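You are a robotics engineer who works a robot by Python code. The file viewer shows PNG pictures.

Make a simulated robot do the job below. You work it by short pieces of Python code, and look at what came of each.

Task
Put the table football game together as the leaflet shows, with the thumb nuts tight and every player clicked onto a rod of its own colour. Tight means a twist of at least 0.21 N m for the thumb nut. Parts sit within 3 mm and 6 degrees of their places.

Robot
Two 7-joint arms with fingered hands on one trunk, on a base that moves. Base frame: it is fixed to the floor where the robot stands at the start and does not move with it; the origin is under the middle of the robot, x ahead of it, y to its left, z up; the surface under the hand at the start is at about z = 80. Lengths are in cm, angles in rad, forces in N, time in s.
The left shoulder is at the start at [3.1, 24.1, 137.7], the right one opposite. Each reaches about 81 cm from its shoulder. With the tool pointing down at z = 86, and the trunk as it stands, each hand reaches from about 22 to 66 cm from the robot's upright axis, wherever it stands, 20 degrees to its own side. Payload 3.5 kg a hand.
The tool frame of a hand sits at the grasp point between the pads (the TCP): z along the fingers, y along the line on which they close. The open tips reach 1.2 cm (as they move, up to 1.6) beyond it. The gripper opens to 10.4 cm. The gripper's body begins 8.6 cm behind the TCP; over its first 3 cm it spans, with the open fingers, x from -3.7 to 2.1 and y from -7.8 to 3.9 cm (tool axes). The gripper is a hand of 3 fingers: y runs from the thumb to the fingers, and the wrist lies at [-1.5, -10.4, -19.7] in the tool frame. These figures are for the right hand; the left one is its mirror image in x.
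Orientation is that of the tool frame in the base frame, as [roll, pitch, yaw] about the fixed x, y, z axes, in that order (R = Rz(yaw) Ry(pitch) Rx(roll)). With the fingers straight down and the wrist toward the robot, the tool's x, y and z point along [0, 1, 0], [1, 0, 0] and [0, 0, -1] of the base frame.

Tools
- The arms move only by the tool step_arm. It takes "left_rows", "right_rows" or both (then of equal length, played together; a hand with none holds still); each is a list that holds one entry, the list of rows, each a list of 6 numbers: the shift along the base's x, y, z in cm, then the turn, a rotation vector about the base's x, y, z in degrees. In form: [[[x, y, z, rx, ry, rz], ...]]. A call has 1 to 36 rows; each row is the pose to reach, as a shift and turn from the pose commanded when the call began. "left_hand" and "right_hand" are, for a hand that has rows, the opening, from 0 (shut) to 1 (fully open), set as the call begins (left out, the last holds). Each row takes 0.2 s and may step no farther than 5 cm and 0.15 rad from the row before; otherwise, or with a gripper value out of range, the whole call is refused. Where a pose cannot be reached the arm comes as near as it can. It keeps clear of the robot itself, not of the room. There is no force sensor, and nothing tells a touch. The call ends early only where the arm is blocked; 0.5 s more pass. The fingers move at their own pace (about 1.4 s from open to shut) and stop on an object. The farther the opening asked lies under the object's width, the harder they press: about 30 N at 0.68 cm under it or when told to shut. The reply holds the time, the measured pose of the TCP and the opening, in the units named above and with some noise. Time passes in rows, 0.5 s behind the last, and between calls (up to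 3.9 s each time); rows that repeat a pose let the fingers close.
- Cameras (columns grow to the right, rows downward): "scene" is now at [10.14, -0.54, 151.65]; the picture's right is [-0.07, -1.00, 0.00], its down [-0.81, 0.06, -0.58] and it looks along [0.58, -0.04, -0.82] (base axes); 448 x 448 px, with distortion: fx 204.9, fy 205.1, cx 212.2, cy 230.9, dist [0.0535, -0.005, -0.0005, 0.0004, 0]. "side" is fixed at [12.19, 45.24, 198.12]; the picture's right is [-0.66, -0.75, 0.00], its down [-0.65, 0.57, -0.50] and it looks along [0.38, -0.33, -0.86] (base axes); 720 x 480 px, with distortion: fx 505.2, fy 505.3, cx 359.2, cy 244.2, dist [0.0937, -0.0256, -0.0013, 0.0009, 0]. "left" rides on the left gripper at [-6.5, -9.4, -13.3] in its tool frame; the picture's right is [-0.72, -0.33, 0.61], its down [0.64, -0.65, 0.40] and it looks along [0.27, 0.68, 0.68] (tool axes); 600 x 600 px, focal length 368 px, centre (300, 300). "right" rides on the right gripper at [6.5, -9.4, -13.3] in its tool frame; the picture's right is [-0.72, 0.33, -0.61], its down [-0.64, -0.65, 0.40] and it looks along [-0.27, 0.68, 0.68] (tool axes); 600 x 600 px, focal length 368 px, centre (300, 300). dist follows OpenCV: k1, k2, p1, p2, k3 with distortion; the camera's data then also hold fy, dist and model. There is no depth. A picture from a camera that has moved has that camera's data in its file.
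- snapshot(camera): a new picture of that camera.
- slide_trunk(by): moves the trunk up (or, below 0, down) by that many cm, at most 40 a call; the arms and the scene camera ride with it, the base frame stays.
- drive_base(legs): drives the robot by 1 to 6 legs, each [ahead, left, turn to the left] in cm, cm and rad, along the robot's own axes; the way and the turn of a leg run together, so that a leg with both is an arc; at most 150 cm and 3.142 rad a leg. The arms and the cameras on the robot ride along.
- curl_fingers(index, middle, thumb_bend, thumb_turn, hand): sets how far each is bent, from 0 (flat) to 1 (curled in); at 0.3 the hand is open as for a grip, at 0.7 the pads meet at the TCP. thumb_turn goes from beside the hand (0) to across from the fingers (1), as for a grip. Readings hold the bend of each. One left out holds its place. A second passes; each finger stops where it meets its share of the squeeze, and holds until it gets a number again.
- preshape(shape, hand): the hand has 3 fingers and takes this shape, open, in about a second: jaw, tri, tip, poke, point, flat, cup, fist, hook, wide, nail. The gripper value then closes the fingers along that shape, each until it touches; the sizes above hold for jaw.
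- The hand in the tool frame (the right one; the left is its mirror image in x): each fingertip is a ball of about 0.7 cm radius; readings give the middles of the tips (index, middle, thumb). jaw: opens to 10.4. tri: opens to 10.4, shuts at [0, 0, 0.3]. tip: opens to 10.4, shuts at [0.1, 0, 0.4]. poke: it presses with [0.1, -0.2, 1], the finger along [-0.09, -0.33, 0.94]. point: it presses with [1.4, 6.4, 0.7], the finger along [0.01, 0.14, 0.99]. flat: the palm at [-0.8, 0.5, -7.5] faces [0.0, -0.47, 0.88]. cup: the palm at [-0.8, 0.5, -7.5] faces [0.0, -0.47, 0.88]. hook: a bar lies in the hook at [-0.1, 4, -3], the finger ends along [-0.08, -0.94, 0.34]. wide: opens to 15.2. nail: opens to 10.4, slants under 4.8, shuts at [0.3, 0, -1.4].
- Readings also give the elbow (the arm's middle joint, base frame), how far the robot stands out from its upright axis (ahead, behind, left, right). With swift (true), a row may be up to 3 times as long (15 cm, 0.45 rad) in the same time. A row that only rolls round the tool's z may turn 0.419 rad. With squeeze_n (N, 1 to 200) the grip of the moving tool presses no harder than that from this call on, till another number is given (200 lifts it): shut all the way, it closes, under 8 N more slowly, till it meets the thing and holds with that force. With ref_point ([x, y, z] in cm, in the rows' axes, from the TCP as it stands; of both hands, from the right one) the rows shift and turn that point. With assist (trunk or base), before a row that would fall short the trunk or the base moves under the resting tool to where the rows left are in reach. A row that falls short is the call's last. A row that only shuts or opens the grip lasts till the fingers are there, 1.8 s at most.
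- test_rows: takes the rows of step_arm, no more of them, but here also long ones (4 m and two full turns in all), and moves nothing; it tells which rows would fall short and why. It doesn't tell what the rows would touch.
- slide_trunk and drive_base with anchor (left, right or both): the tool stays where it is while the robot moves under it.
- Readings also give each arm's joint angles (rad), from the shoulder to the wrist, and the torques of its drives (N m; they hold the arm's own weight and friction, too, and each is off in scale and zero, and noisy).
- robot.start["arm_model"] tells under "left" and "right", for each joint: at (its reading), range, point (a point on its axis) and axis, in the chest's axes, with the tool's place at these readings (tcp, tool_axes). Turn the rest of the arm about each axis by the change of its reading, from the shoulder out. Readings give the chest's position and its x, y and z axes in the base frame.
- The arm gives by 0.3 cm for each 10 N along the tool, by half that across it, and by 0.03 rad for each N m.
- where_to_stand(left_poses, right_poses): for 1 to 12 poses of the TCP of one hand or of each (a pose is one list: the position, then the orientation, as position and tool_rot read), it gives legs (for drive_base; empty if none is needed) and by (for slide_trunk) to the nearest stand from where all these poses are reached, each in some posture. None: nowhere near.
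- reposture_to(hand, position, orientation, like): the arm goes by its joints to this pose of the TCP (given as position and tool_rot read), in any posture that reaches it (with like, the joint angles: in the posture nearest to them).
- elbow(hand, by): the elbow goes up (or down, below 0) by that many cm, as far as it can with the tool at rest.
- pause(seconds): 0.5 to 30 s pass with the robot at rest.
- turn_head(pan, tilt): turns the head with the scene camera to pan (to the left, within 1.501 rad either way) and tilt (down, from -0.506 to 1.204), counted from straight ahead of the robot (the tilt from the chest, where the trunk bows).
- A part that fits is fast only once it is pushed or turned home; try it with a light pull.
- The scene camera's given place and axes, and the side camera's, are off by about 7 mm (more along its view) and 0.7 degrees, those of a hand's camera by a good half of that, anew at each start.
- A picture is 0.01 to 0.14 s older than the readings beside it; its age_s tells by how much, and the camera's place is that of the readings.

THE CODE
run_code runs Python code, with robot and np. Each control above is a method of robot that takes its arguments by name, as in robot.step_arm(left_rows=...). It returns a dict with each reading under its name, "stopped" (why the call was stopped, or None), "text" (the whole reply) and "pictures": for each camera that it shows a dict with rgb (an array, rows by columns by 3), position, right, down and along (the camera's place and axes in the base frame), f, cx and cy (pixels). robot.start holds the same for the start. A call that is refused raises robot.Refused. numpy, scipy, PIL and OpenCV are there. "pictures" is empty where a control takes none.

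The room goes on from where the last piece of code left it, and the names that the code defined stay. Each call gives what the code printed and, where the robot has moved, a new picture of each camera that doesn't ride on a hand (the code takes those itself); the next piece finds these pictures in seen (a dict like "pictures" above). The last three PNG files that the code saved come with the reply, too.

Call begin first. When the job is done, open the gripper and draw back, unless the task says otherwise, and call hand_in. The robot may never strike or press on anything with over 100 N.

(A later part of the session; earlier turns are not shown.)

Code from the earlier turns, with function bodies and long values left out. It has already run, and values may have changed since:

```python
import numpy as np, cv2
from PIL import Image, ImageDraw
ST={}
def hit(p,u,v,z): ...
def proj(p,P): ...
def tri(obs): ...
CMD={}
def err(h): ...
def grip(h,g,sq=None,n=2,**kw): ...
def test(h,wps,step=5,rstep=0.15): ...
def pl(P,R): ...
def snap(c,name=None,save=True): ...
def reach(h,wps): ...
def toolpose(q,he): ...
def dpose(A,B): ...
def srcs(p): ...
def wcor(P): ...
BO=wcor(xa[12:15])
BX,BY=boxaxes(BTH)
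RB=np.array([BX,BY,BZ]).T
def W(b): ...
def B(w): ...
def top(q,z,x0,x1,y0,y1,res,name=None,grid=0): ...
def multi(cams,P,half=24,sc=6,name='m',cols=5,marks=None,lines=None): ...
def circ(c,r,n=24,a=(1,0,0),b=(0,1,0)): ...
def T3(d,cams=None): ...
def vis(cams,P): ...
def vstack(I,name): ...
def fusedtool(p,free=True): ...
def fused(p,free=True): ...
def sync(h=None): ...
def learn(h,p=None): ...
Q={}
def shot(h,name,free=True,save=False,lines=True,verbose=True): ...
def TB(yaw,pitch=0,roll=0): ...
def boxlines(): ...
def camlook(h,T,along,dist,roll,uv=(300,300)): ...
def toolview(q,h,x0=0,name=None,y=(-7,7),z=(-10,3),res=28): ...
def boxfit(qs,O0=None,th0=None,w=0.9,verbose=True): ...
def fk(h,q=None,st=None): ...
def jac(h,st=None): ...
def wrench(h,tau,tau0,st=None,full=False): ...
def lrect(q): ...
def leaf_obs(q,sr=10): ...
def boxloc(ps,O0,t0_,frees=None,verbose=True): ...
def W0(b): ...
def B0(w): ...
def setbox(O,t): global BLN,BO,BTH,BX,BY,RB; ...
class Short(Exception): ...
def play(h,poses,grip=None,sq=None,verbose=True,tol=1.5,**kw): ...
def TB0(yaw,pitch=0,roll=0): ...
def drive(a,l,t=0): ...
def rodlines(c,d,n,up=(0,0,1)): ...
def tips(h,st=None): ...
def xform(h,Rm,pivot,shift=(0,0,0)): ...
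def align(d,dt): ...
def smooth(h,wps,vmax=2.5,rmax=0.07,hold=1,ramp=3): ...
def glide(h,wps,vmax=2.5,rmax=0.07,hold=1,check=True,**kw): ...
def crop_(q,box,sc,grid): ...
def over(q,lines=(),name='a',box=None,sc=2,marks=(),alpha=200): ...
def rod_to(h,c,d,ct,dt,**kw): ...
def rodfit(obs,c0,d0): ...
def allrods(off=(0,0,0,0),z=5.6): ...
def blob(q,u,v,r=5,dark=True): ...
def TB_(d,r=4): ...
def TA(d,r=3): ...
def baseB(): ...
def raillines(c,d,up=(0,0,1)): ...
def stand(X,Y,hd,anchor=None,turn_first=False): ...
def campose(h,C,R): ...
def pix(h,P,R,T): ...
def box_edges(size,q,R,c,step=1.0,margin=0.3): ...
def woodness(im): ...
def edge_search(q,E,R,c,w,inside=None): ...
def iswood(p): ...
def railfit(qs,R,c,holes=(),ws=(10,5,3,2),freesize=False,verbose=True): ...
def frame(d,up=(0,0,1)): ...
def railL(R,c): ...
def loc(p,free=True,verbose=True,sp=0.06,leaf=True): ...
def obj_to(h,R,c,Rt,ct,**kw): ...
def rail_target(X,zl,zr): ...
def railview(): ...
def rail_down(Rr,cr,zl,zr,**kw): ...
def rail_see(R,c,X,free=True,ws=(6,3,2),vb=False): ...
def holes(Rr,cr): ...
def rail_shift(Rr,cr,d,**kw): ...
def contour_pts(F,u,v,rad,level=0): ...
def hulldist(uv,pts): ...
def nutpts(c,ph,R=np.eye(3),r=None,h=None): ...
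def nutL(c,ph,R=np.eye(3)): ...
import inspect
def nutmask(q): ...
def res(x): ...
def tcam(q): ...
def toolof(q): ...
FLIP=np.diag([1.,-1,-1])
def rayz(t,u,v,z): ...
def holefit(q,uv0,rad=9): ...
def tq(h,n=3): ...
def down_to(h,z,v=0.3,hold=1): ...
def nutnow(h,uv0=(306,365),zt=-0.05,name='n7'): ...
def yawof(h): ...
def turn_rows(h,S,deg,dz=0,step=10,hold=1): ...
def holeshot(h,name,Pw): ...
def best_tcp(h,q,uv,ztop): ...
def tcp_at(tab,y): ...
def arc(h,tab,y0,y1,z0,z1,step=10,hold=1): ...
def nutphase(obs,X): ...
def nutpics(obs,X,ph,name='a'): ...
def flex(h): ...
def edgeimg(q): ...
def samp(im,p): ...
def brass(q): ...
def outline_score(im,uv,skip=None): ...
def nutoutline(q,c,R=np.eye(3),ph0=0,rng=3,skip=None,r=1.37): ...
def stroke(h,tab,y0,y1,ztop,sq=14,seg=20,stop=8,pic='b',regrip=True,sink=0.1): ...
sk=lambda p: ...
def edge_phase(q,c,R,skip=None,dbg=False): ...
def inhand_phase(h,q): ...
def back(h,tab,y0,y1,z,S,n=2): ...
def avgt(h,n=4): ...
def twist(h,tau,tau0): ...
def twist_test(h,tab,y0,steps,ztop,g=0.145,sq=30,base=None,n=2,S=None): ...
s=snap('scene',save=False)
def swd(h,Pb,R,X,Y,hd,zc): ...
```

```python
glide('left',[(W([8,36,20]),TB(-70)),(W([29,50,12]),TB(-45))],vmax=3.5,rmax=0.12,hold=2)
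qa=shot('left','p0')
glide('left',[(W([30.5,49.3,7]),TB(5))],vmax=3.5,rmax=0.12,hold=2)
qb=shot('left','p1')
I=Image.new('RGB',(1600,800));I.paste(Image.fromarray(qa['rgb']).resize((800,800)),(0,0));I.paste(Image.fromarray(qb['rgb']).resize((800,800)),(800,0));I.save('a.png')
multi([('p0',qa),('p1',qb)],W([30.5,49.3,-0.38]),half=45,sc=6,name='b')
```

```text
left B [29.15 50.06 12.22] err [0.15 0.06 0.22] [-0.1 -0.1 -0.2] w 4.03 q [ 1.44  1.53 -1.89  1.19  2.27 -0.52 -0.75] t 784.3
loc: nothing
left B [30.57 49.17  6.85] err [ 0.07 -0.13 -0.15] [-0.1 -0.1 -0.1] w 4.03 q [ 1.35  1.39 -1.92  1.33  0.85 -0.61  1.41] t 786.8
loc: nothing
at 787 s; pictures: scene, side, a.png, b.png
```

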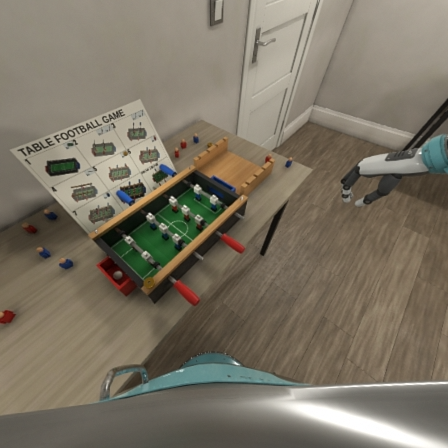

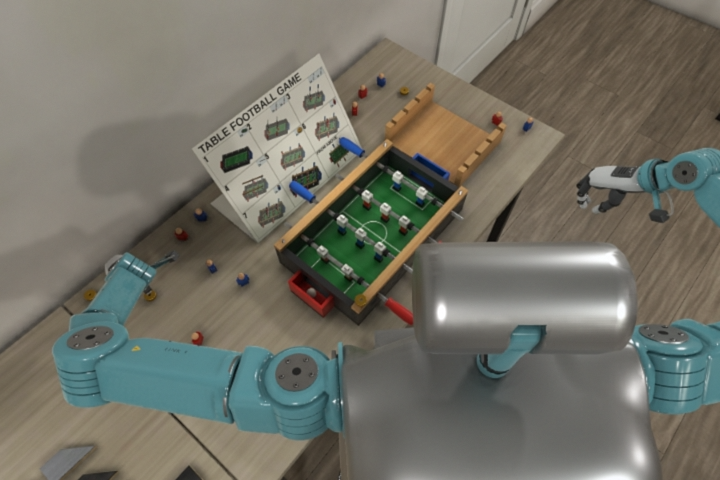

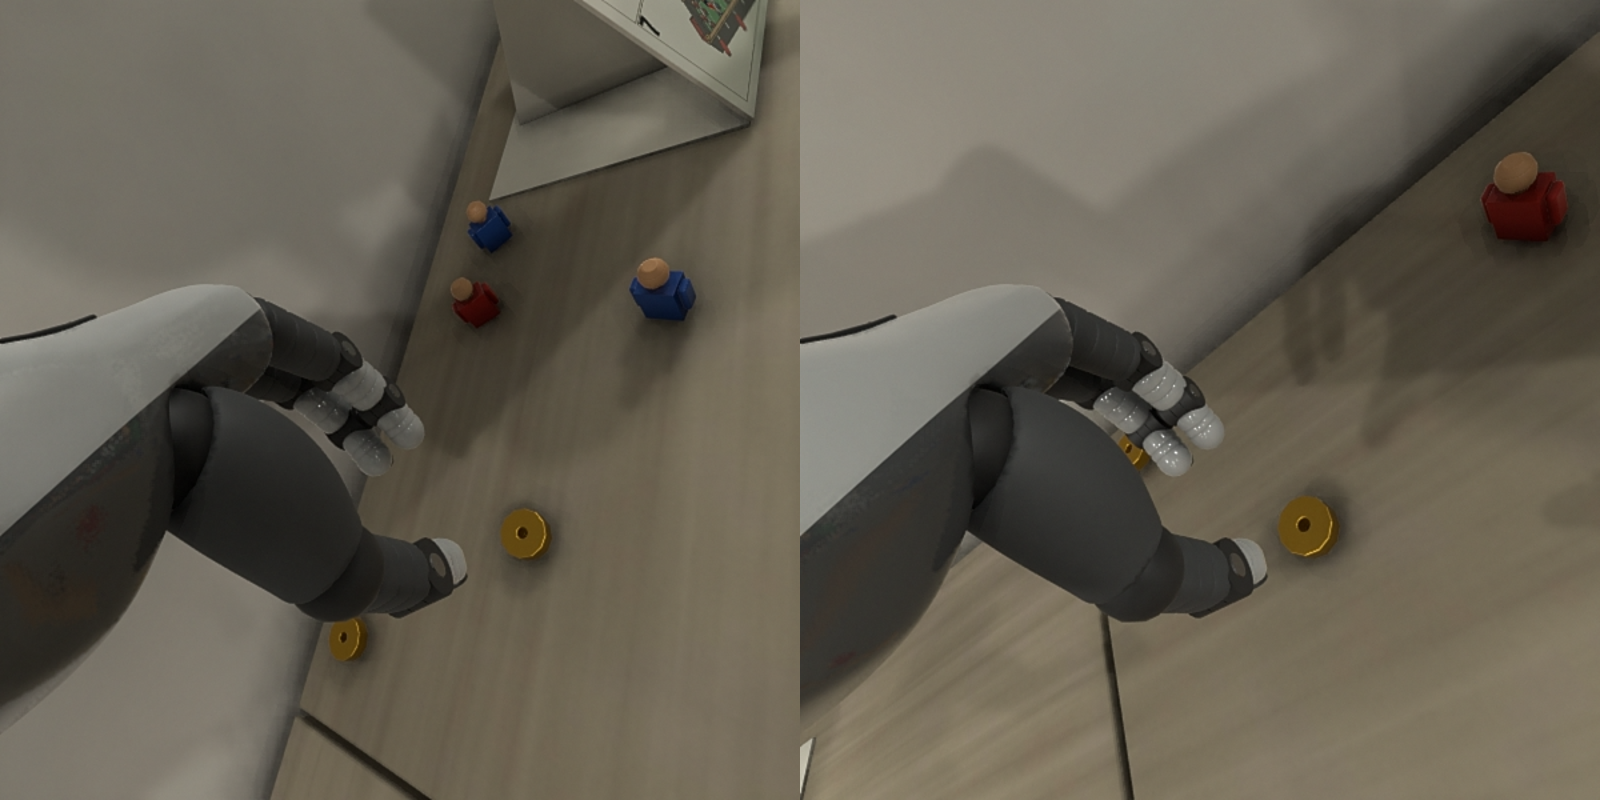

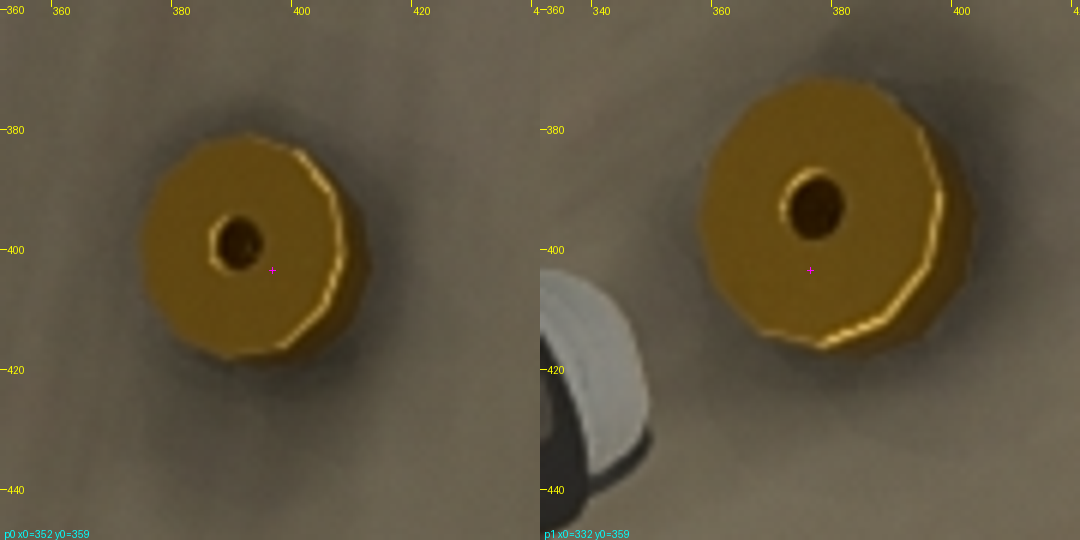

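```python
uva,_=holefit(qa,(391,399));uvb,_=holefit(qb,(377,393))
X,e=tri([(qa,*uva),(qb,*uvb)]);print(B(X),e,B(hit(qa,*uva,BO[2]-0.38)),B(hit(qb,*uvb,BO[2]-0.38)))
N2=B(hit(qb,*uvb,BO[2]-0.38));print(edge_phase(qa,hit(qa,*uva,BO[2]-0.38),RB),edge_phase(qb,W(N2),RB))
uv3,_=holefit(qa,(257.5,477.5),6);print('N3',uv3,B(hit(qa,*uv3,BO[2]-0.38)))
print('table back edge',[B(hit(qa,*uv,BO[2]-1.8)).round(1) for uv in ((226,525),(205,590),(300,290),(370,45))],[B(hit(qb,*uv,BO[2]-1.8)).round(1) for uv in ((300,262),(450,140),(595,25))])
over(qa,[],'a',box=(150,400,330,600),sc=5)
```

```text
[31.122 49.035 -0.611] [array([-0.1, -0. ]), array([0.1, 0.1])] [30.996 49.062 -0.38 ] [31.021 48.955 -0.38 ]
(np.float64(20.949931684885705), np.float64(0.45341501195941625)) (np.float64(21.37707993752013), np.float64(0.499343103035018))
N3 [257.402 477.535] [42.088 58.137 -0.38 ]
table back edge [array([45.6, 63.3, -1.8]), array([45.7, 68.7, -1.8]), array([45.2, 39.2, -1.8]), array([46.1,  0.2, -1.8])] [array([46.8, 51. , -1.8]), array([46.5, 35. , -1.8]), array([46.1, 23.8, -1.8])]
at 787 s; pictures: a.png
```

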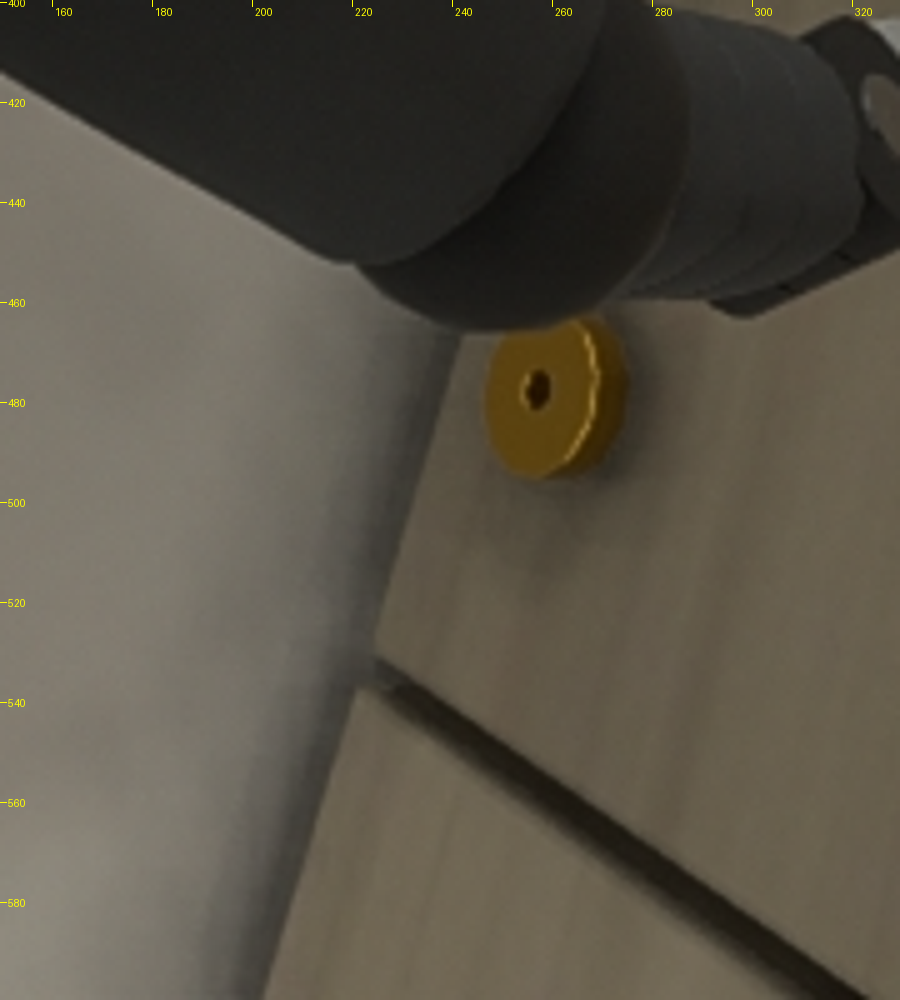

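```python
yw=-8.8
glide('left',[(W([N2[0],N2[1],2.0]),TB(yw))],vmax=2.0,rmax=0.12,hold=2)
qc=shot('left','p2');uvc,_=holefit(qc,proj(qc,W(N2))[0]);print(B(hit(qc,*uvc,BO[2]-0.38)))
X,e=tri([(qa,*uva),(qb,*uvb),(qc,*uvc)]);print(B(X),np.abs(e).max())
N2=B(hit(qc,*uvc,BO[2]-0.42))
glide('left',[(W([N2[0],N2[1],0.3]),TB(yw))],vmax=1.0,hold=1);t0=np.array(ST['left_joint torques'])
glide('left',[(W([N2[0],N2[1],-0.5]),TB(yw))],vmax=0.4,hold=2);print(wrench('left',ST['left_joint torques'],t0))
q=shot('left','p3');uv,_=holefit(q,(306,366));print(uv,rayz(tcam(q),*uv,-0.05))
over(q,[],'a',box=(240,290,390,440),sc=6)
```

```text
left B [31.27 48.97  1.94] err [ 0.25  0.01 -0.06] [-0.   0.2  0.1] w 4.03 q [ 1.26  1.25 -2.04  1.08  1.04 -0.26  1.15] t 788.3
loc: nothing
[30.941 48.968 -0.38 ]
[31.117 49.04  -0.619] 0.3
left B [30.97 49.    0.22] err [ 0.    0.02 -0.08] [-0.   0.2  0.1] w 4.03 q [ 1.19  1.21 -2.03  1.02  1.02 -0.22  1.2 ] t 789.6
left B [30.94 48.93 -0.48] err [-0.03 -0.05  0.02] [-0.   0.2  0.1] w 4.03 q [ 1.16  1.19 -2.02  0.99  1.01 -0.21  1.22] t 790.9
[ 2.469  0.842 -1.622]
loc: nothing
[302.178 370.078] [ 0.203  0.019 -0.05 ]
at 791 s; pictures: scene, side, a.png
```

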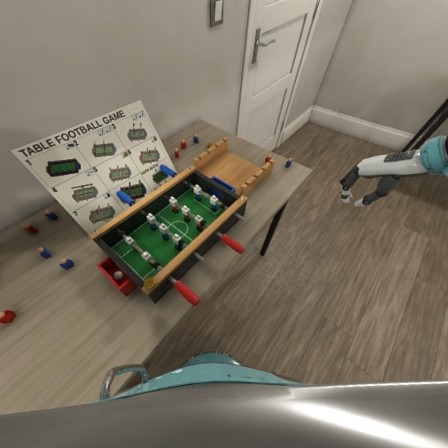

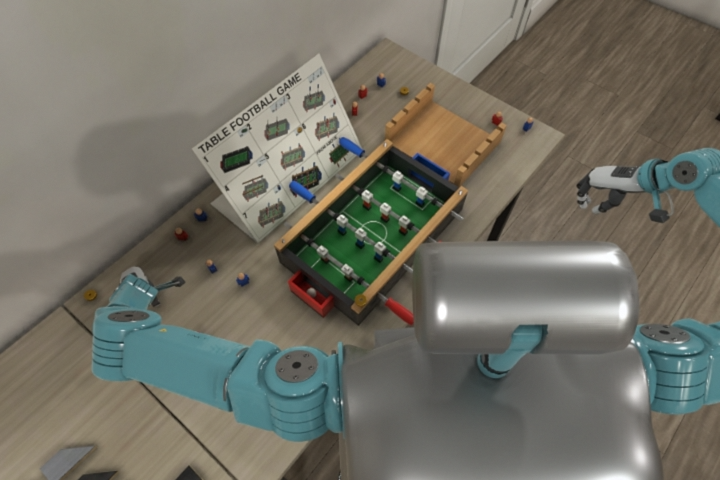

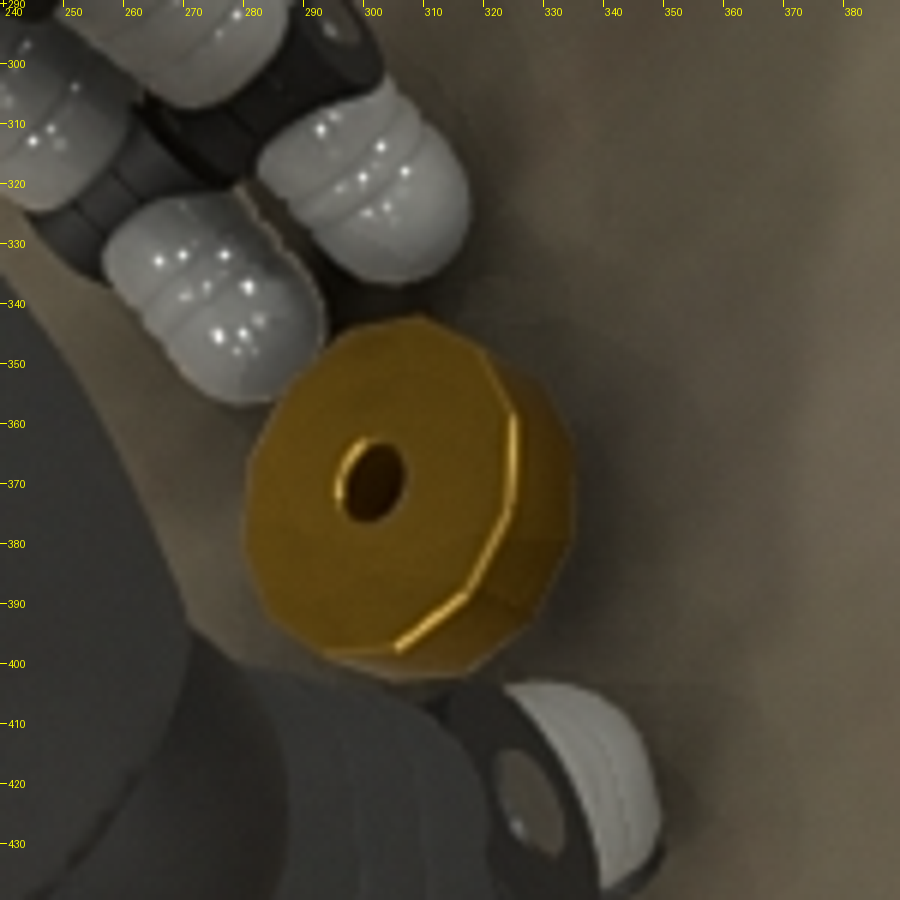

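```python
def toolshift(h,d,v=0.3):
    P,R=CMD[h];return play(h,smooth(h,[(P+R@np.array(d),R)],v,0.07,1),verbose=False)
toolshift('left',[0.24,0,0])
def touch_down(h,z0,zmin,dz=0.12,lim=2.5):
    t0=avgt(h,2)[0];z=z0;out=[]
    while z>zmin:
        z-=dz;down_to(h,z,0.2);f=wrench(h,ST[h+'_joint torques'],t0)[2];out.append((round(z,2),round(f,1),round(err(h)[0][2],2)))
        if f<-lim: break
    print(out);return z,f
z,f=touch_down('left',-0.5,-1.3,lim=3.5)
```

```text
[(-0.62, np.float64(5.6), np.float64(-0.14)), (-0.74, np.float64(3.6), np.float64(-0.03)), (-0.86, np.float64(0.4), np.float64(0.21)), (-0.98, np.float64(-2.8), np.float64(0.38)), (-1.1, np.float64(-11.4), np.float64(0.47))]
at 798 s; pictures: scene, side
```

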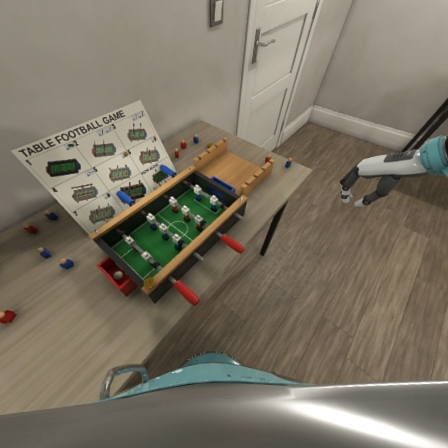

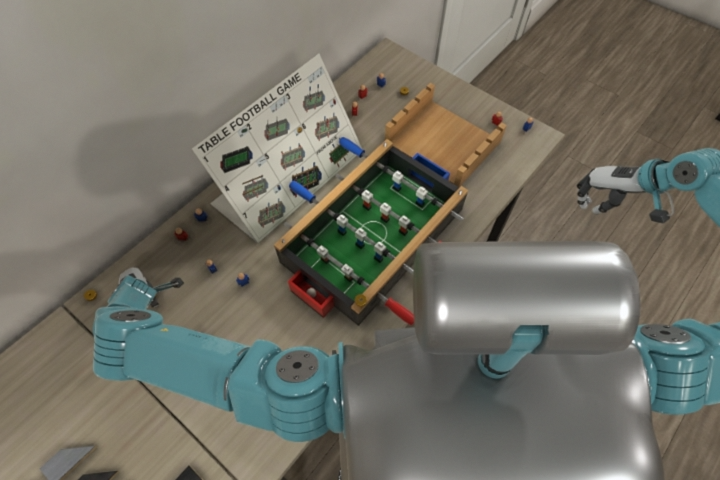

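```python
down_to('left',-0.42,0.3,hold=2)
q=shot('left','p3');uv,_=holefit(q,(306,366));print(uv,rayz(tcam(q),*uv,-0.05),B(ST['left_position']))
grip('left',0.0,sq=10,n=6)
q=shot('left','p4');uv,_=holefit(q,(306,366));print(uv,rayz(tcam(q),*uv,-0.05),B(ST['left_position']))
down_to('left',2,0.8)
q2=shot('left','p5');uv,_=holefit(q2,(306,366));print(uv,rayz(tcam(q),*uv,-0.05),inhand_phase('left',q2))
over(tcam(q2),nutL(rayz(tcam(q),*uv,-0.05),0,FLIP),'a',box=(260,315,360,415),sc=7,alpha=100)
P=W([12.38,19.79,12]);
for y0,y1 in ((0,50),(0,-180)):
    print(test('left',[(W([25,40,14]),TB(-8)),(P,TB(0))]+[(P,TB(y)) for y in np.linspace(y0,y1,7)[1:]])[:300])
```

```text
loc: nothing
[308.185 367.869] [-0.139 -0.105 -0.05 ] [31.033 49.173 -0.366]
left B [31.03 49.16 -0.36] err [ 0.03 -0.04  0.06] [-0.   0.2  0.1] w 1.91 q [ 1.17  1.2  -2.02  0.99  1.02 -0.2   1.2 ] t 801.9
loc: nothing
[309.354 368.847] [-0.175 -0.191 -0.05 ] [31.032 49.163 -0.356]
loc: nothing
[309.442 368.807] [-0.18  -0.193 -0.05 ] (np.float64(1.7279006312225036), np.float64(0.36262620369767706))
every row is in reach
left fingertips at the last pose, as now bent (base frame): [[72.8, 19.1, 93.5], [71.2, 19.8, 93.5], [70.2, 16.6, 93.6]]
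every row is in reach
left fingertips at the last pose, as now bent (base frame): [[69.4, 18.8, 93.5], [69.9, 17.0, 93.5], [73.0, 18.4, 93.6]]
at 804 s; pictures: scene, side, a.png
```

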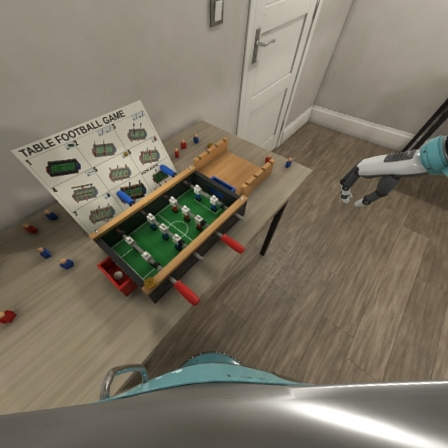

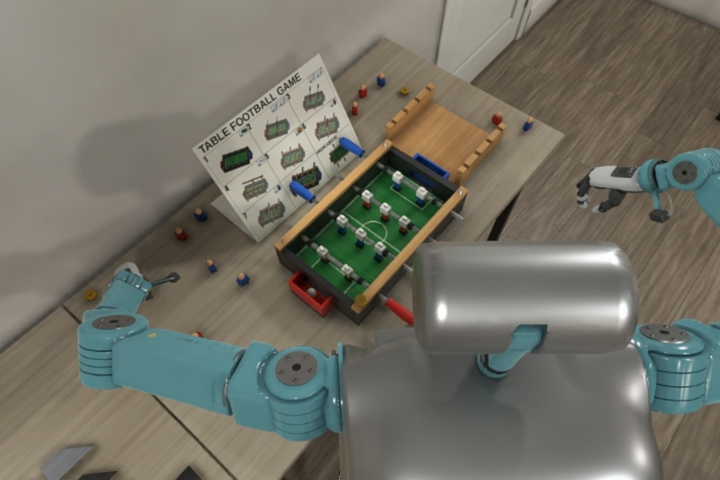

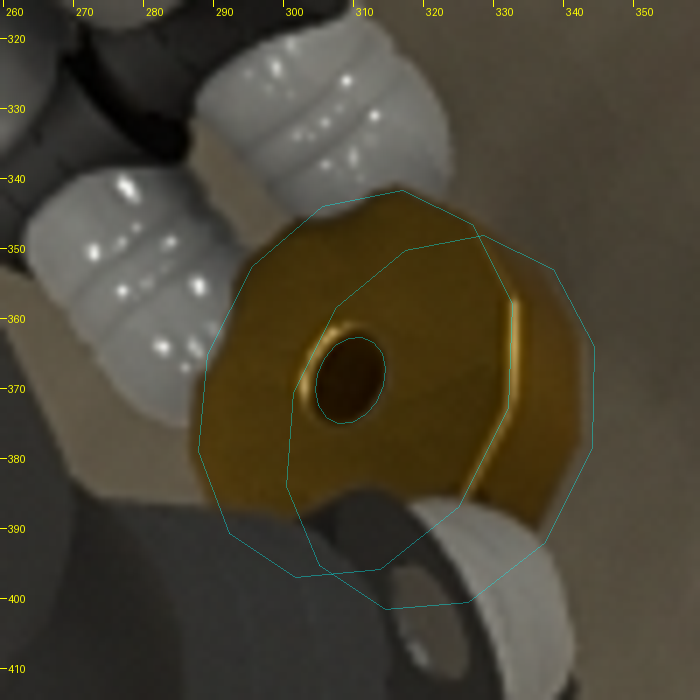

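```python
zt=0.07
down_to('left',14,2.5)
glide('left',[(W([18,32,14]),TB(5)),(W([12.38,19.79,12.0]),TB(30))],vmax=3,rmax=0.12,hold=2)
def look_stud(h,S,zt,uv0,name='a'):
    q,uv,c,p=nutnow(h,uv0,zt);u,v=proj(q,W([*S,8.87]))[0]
    print('hole',uv.round(1),c.round(2),'tool',p.round(2),'stud px',round(u,1),round(v,1))
    over(q,[circ(W([*S,z]),r,16,BX,BY) for z,r in ((7.73,0.3),(8.87,0.22))],name,box=(int(u)-45,int(v)-40,int(u)+35,int(v)+30),sc=11,alpha=150);return q,uv,c
q,uv,c=look_stud('left',(12.38,19.79),zt,(309,368))
```

```text
left B [12.4  19.74 11.92] err [ 0.02 -0.05 -0.08] [ 0.   0.3 -0.1] w 1.84 q [ 1.41  0.71 -1.72  1.6   0.88 -1.7   2.29] t 810.1
hole [309.8 368.5] [12.43 19.64 11.89] tool [12.45 19.82 11.96] stud px 340.9 384.5
at 810 s; pictures: scene, side, a.png
```

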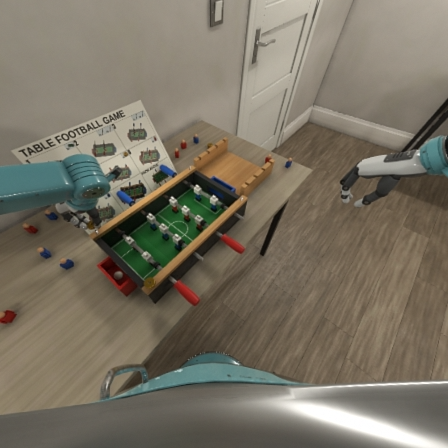

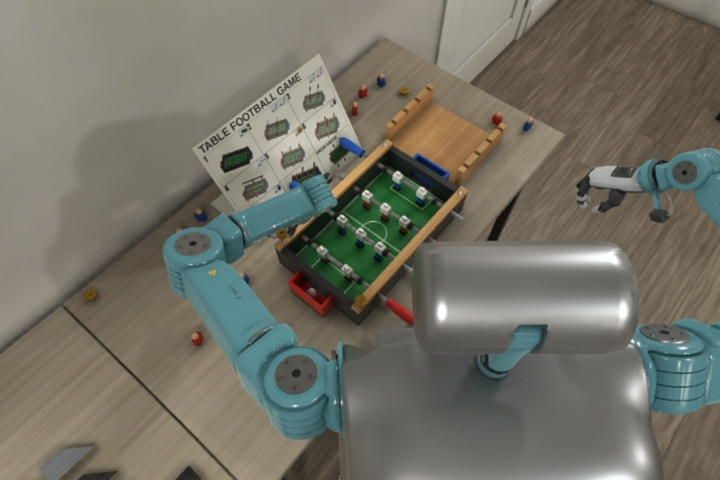

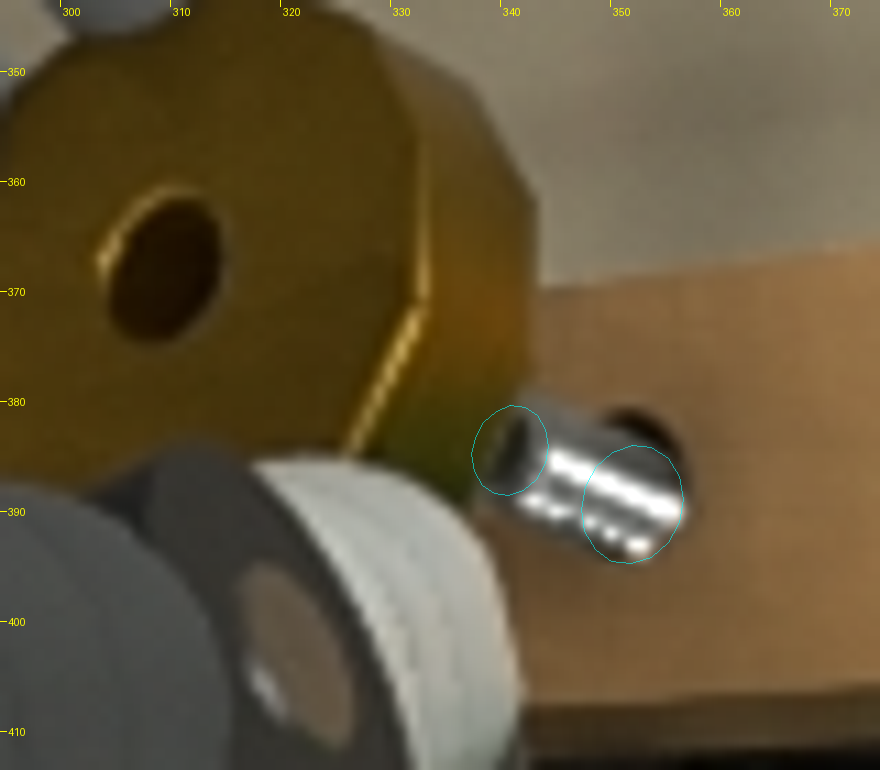

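```python
def put_nut(h,S,zt,uv0,pic='a'):
    """S: stud tip (box xy); the nut's top is zt under the TCP"""
    down_to(h,10.75+zt,0.5,hold=2)
    for it in range(2):
        q,uv,c,p=nutnow(h,uv0,zt);d=np.r_[S[:2]-c[:2],0];print('off',d.round(2))
        if np.linalg.norm(d)<0.05: break
        play(h,smooth(h,[(CMD[h][0]+RB@d,CMD[h][1])],0.15,0.07,2),verbose=False)
    down_to(h,10.6+zt,0.15);t0=avgt(h,2)[0];ims=[]
    box=(275,330,355,410) if h=='left' else (245,330,325,410)
    for z in (10.4,10.25,10.1,9.95,9.8,9.65,9.5,9.38,9.26):
        down_to(h,z+zt,0.15);f=wrench(h,ST[h+'_joint torques'],t0)@RB
        q,uv,c,p=nutnow(h,uv0,zt)
        print(z,'F',f.round(1),'err',(err(h)[0]@RB).round(2),'hole',uv.round(1),c.round(2))
        ims.append(over(q,[circ(W([*S[:2],z_]),0.3,16,BX,BY) for z_ in (7.73,c[2])],None,box=box,sc=4))
        if f[2]<-4 or c[2]-z>0.28: break
    I=Image.new('RGB',(1600,640));[I.paste(m,(320*(i%5),320*(i//5))) for i,m in enumerate(ims)];I.save(pic+'.png')
    return c
S=B(hit(q,339.7,384.3,BO[2]+8.87));print(S)
c=put_nut('left',S,zt,(309,368))
```

```text
[12.396 19.864  8.87 ]
off [0.02 0.19 0.  ]
off [-0.04  0.01  0.  ]
10.4 F [ 0.5 -0.4 -1.1] err [-0.09 -0.07  0.06] hole [309.2 369.9] [12.29 19.93 10.41]
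10.25 F [ 0.3 -0.1 -0.8] err [-0.07  0.07  0.07] hole [309.2 369.9] [12.38 19.87 10.27]
10.1 F [-0.2 -0.1  0.1] err [ 0.03 -0.05  0.  ] hole [309.6 369.7] [12.39 19.85 10.15]
9.95 F [ 0.9 -0.  -0.9] err [0.01 0.01 0.06] hole [309.7 369.5] [12.39 19.84 10.04]
9.8 F [-0.4  0.  -0.3] err [ 0.04 -0.06  0.15] hole [309.8 369.5] [12.39 19.83  9.92]
9.65 F [-0.3 -0.2 -0.6] err [-0.04 -0.1  -0.02] hole [309.7 369.5] [12.4  19.83  9.69]
9.5 F [-0.9  0.8  0.4] err [-0.07 -0.03 -0.04] hole [310.4 368.9] [12.41 19.82  9.54]
9.38 F [ 0.1  0.4 -2. ] err [-0.07 -0.03  0.04] hole [309.9 368.8] [12.42 19.84  9.5 ]
9.26 F [-0.   0.2 -4.9] err [-0.08 -0.06  0.16] hole [309.4 368.6] [12.42 19.84  9.51]
at 824 s; pictures: scene, side, a.png
```

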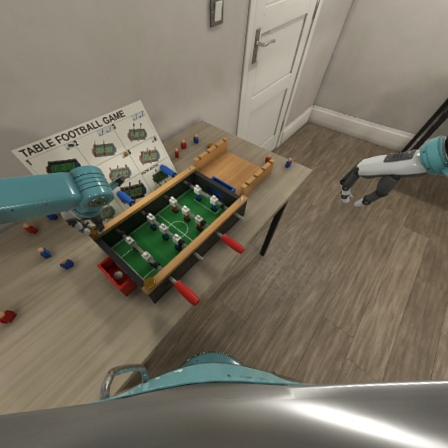

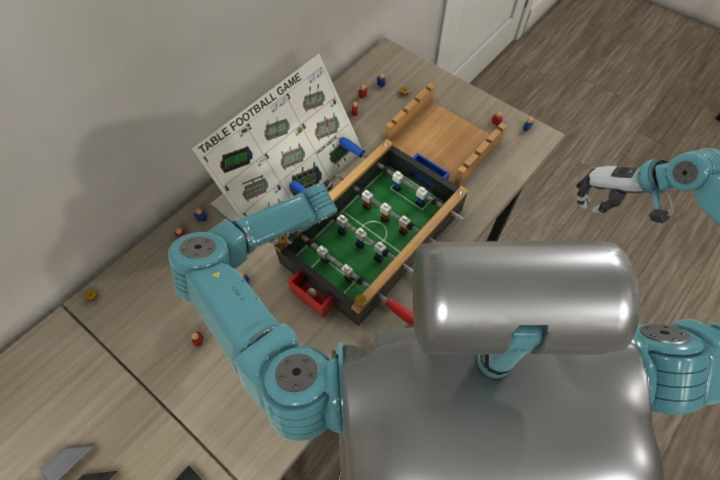

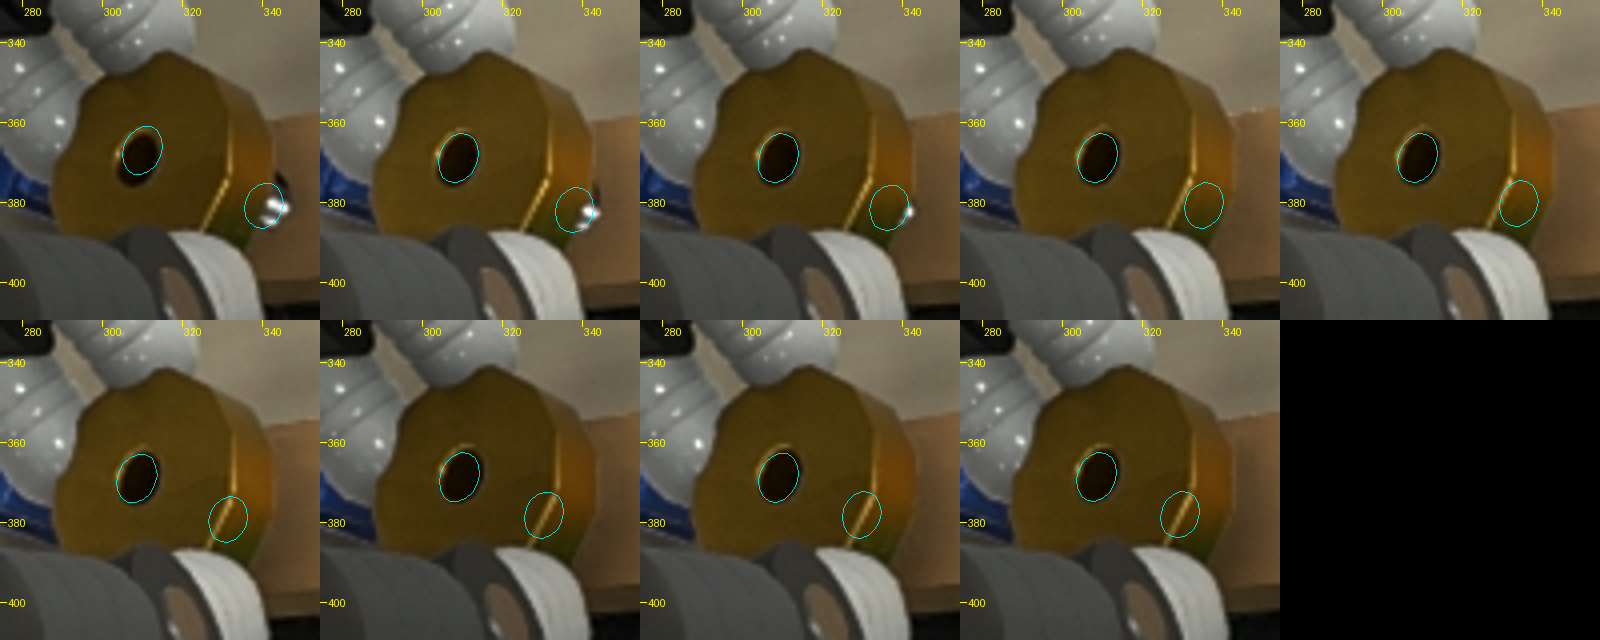

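```python
def first_turn(h,off,deg=180):
    P,R=CMD[h];Sa=P+R@np.array([*off,0]);print('axis',B(Sa).round(2))
    toolshift(h,[0,0,-0.06])
    for k in range(int(deg/60)):
        play(h,turn_rows(h,Sa,-60,-0.02,step=8),verbose=False);q=snap(h,save=False)
        print(round(yawof(h)),'err',(err(h)[0]@RB).round(2),'phase',np.round(inhand_phase(h,q),1),'hole',holefit(q,(307,367) if h=='left' else (293,367))[0].round(1))
    z0=B(CMD[h][0])[2];t1=avgt(h,2)[0]
    for dz in (0.2,0.4):
        down_to(h,z0+dz,0.15);print('pull',dz,'F',(wrench(h,ST[h+'_joint torques'],t1)@RB).round(1),'err',(err(h)[0]@RB).round(2))
    down_to(h,z0+0.12,0.15);return B(Sa)
def map_tab(h,Sa,y0,y1,z,Sw,n=4):
    tb=[(-200,Sa[:2]),(200,Sa[:2])];grip(h,0.37,n=4,verbose=False);obs=[]
    for y in np.linspace(y0,y1,n):
        play(h,arc(h,tb,yawof(h),y,z,z,step=15,hold=2),verbose=False);q,uv=holeshot(h,'m0',Sw);obs.append((q,*uv))
    X,e=tri(obs);print('nut',B(X).round(2),'res',np.abs(e).max().round(1))
    tab=[best_tcp(h,o[0],o[1:],B(X)[2]) for o in obs];print([(round(a),b.round(2)) for a,b in tab])
    phs=[edge_phase(o[0],X,RB) for o in obs];print(np.round(phs,1).tolist());zc=sum(c*np.exp(2j*np.pi*p/30) for p,c in phs)
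    return X,tab,(np.angle(zc)/2/np.pi*30)%30
Sa=first_turn('left',(-0.16,0))
```

```text
axis [12.44 19.81  9.35]
-30 err [ 0.1  -0.13  0.15] phase [3.7 0.3] hole [309.6 367.6]
-90 err [0.02 0.02 0.12] phase [0.1 0.3] hole [308.7 367.1]
-150 err [-0.02 -0.13  0.1 ] phase [-0.4  0.3] hole [308.1 368.4]
pull 0.2 F [0.5 0.7 2.7] err [-0.04 -0.12 -0.08]
pull 0.4 F [0.1 1.6 5.1] err [-0.1  -0.1  -0.21]
at 835 s; pictures: scene, side
```

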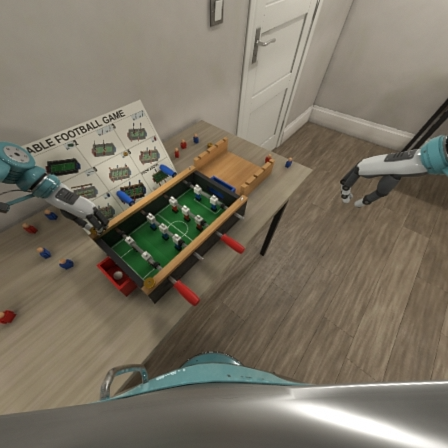

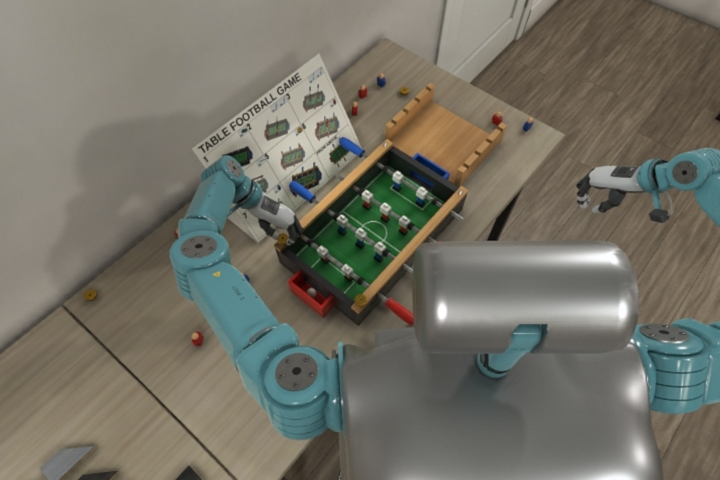

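```python
X,tab,ph=map_tab('left',Sa,-150,20,9.42,W([12.4,19.82,9.52]))
def run_down(h,tab,X,ph,ytop,span=180,nmax=8,turned=180,z_eng=9.57):
    for it in range(nmax):
        y0=ytop-((ytop-ph)%30);zt_=z_eng-turned/3600;zt_=max(zt_,9.15)
        near=turned+span>1250
        lag,ye=stroke(h,tab,y0,y0-span,zt_,sq=14,seg=20 if near else 60,stop=7 if near else 12,pic='b')
        turned+=y0-ye-max(lag,0);zt_=max(z_eng-turned/3600,9.15)
        ph,qs=back(h,tab,ye,ytop-15,zt_-0.07,W([*B(X)[:2],zt_]),2);print('turned',round(turned),'z',round(zt_,2))
        if ye>y0-span+1 or lag>7: break
    return ph,turned,lag
ph,turned,lag=run_down('left',tab,X,ph,30,nmax=4)
```

```text
nut [12.39 19.78  9.5 ] res 0.2
[(-150, array([12.56, 19.75])), (-93, array([12.56, 19.76])), (-37, array([12.43, 19.84])), (20, array([12.41, 19.81]))]
[[27.3, 0.4], [28.8, 0.3], [28.8, 0.4], [26.7, 0.3]]
start -1 | -32: flex 0.00 lag 4 | -92: flex -0.12 lag 0 | -152: flex 0.08 lag -1
phases [[27.06, 0.43], [26.63, 0.32]] -> 26.9
turned 360 z 9.47
start 0 | -33: flex 0.11 lag 2 | -93: flex 0.11 lag -2 | -153: flex 0.11 lag -1
phases [[25.76, 0.44], [26.24, 0.3]] -> 26.0
turned 540 z 9.42
start 2 | -34: flex 0.10 lag -0 | -94: flex 0.09 lag -1 | -154: flex 0.01 lag -4
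phases [[23.27, 0.41], [23.13, 0.32]] -> 23.2
turned 720 z 9.37
start 0 | -36: flex 0.18 lag 4 | -96: flex 0.03 lag -1 | -156: flex 0.01 lag -2
phases [[22.31, 0.38], [21.59, 0.31]] -> 22.0
turned 900 z 9.32
at 901 s; pictures: scene, side, b.png
```

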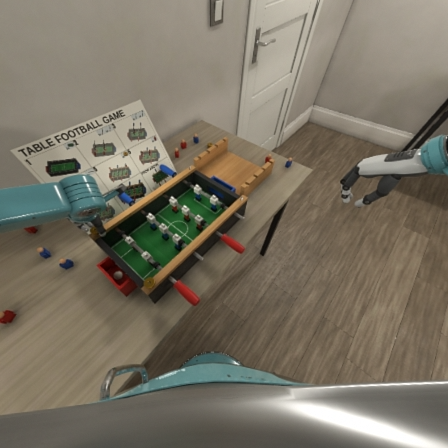

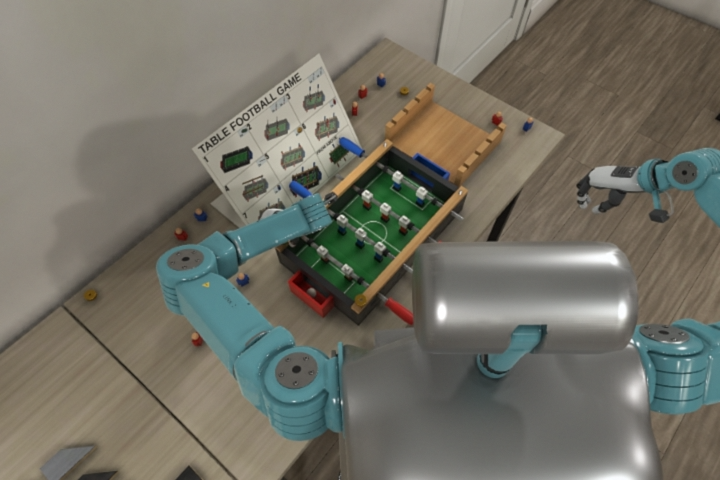

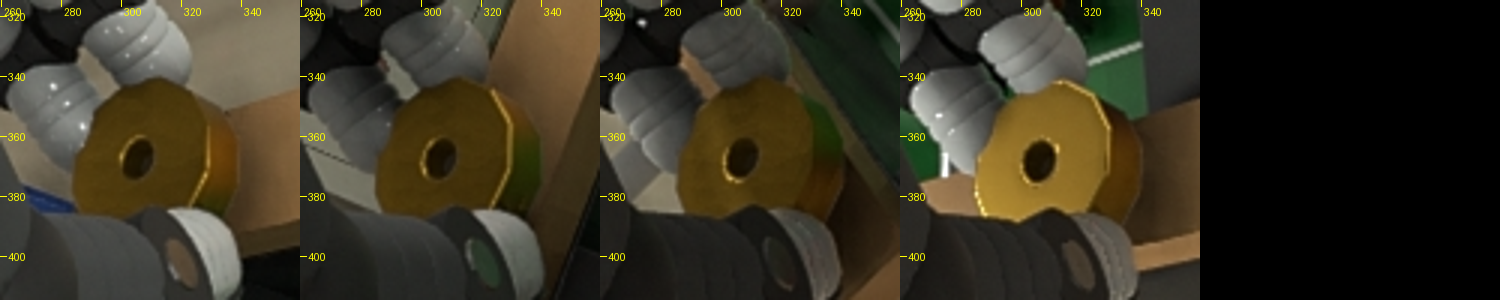

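```python
ph,turned,lag=run_down('left',tab,X,ph,30,nmax=5,turned=turned)
```

```text
start 0 | -38: flex -0.03 lag 4 | -98: flex 0.05 lag 2 | -158: flex -0.19 lag -2
phases [[21.18, 0.38], [20.18, 0.41]] -> 20.7
turned 1080 z 9.27
start 1 | 0: flex 0.00 lag 1 | -19: flex 0.06 lag 2 | -39: flex -0.21 lag -3 | -59: flex -0.10 lag -1 | -79: flex 0.07 lag -1 | -99: flex 0.11 lag 1 | -119: flex -0.01 lag -5 | -139: flex -0.01 lag -1 | -159: flex 0.02 lag -3
phases [[18.51, 0.4], [18.02, 0.37]] -> 18.3
turned 1260 z 9.22
start 2 | -1: flex 0.03 lag 1 | -21: flex 0.03 lag 1 | -41: flex 0.03 lag 1 | -61: flex 0.03 lag 0 | -81: flex -0.13 lag -3 | -101: flex -0.09 lag -4 | -121: flex -0.04 lag -4 | -141: flex -0.04 lag -1 | -161: flex 0.09 lag -0
phases [[22.33, 0.27], [19.55, 0.38]] -> 20.7
turned 1440 z 9.17
start 0 | 0: flex 0.12 lag 8
phases [[4.94, 0.34], [5.79, 0.37]] -> 5.4
turned 1452 z 9.17
at 955 s; pictures: scene, side, b.png
```

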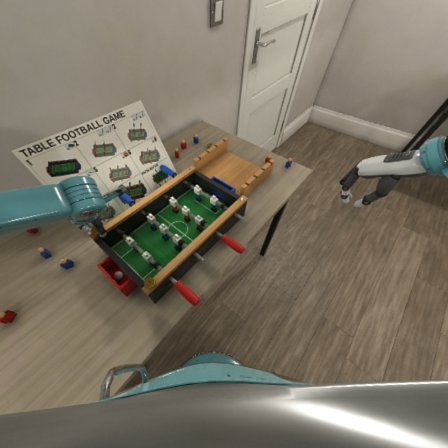

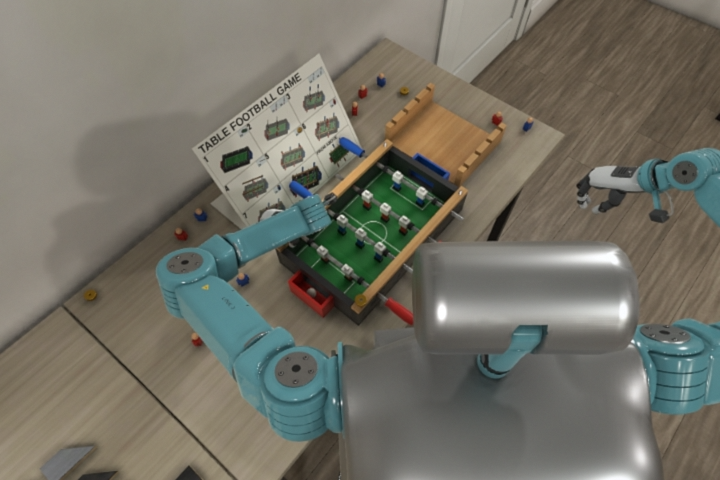

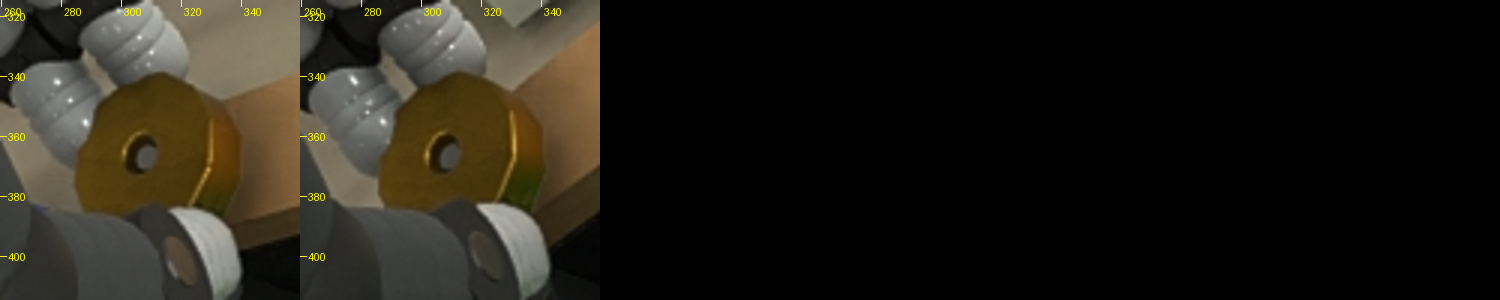

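```python
SBL=W([12.39,19.79,9.15])
def getph(h,S):
    return edge_phase(Q['m5'],S,RB)[0]
y0=-10-((-10-ph)%30);print(y0)
base=twist_test('left',tab,y0,[14,28,42],9.15,g=0.125,sq=40,S=SBL,n=1)
ph=getph('left',SBL);y0=-10-((-10-ph)%30);print(y0)
base=twist_test('left',tab,y0,[16,27,36],9.15,g=0.11,sq=45,S=SBL,n=1)
ph=getph('left',SBL)
```

```text
-24.61793942819899
grip w 1.91 F [ 1.9 -2.2  1. ] Mz 0.07 dt7 0.14 phase 2.5
14 F [-0.9 -5.   1.2] Mz -0.04 dt7 0.17 flex 0.41 lag 12.1
28 F [-0.  -3.   2.3] Mz -0.20 dt7 -0.04 flex 0.30 lag 9.5
42 F [ 0.1 -3.6  0.1] Mz -0.16 dt7 -0.04 flex 0.23 lag 10.2
nut phase [6.93 0.44]
-23.071849007043763
grip w 1.81 F [ 1.6 -2.6  0.2] Mz -0.04 dt7 0.06 phase 1.0
16 F [-1.1 -3.3  1.2] Mz -0.16 dt7 0.01 flex 0.66 lag 12.2
27 F [ 0.3 -3.3  1.4] Mz -0.31 dt7 -0.12 flex 0.33 lag 8.0
36 F [ 0.8 -3.1  0.7] Mz -0.18 dt7 -0.06 flex 0.19 lag 8.3
nut phase [12.36  0.38]
at 1003 s; pictures: scene, side, a.png
```

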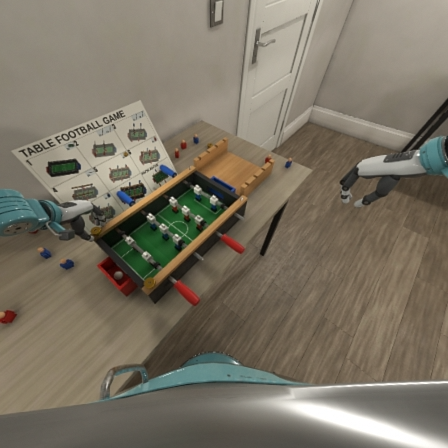

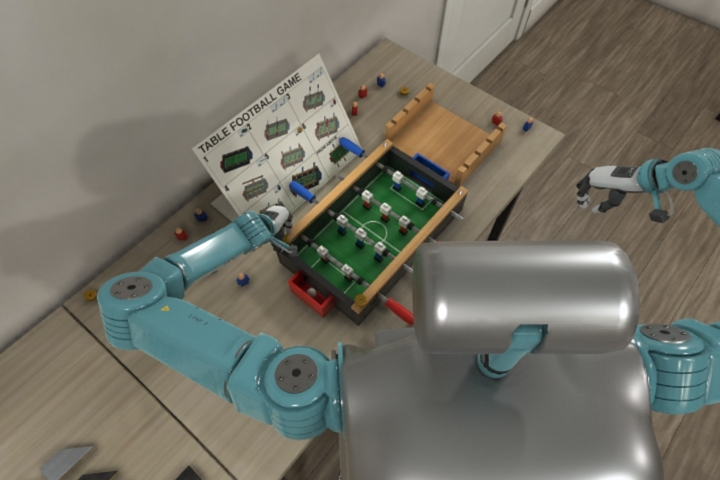

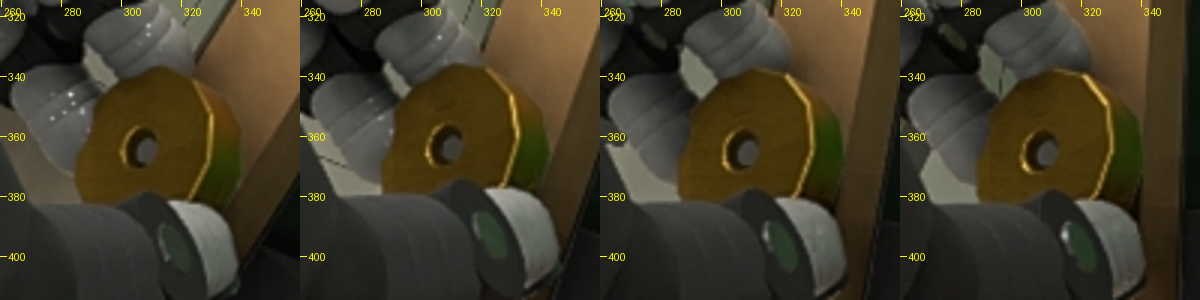

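```python
y0=-10-((-10-ph)%30);print(y0)
base=twist_test('left',tab,y0,[18,28,38],9.15,g=0.11,sq=45,S=SBL,n=1)
ph=getph('left',SBL)
```

```text
-17.64008761064239
grip w 1.73 F [ 2.3 -1.5  1.1] Mz -0.02 dt7 0.06 phase 1.4
18 F [ 1.  -0.9 -0.1] Mz -0.14 dt7 -0.09 flex 0.29 lag 13.4
28 F [2.2 1.7 1.2] Mz -0.23 dt7 -0.26 flex 0.29 lag 13.3
38 F [ 3.6 -0.8 -0.1] Mz -0.34 dt7 -0.32 flex 0.11 lag 11.3
nut phase [17.85  0.35]
at 1027 s; pictures: scene, side, a.png
```

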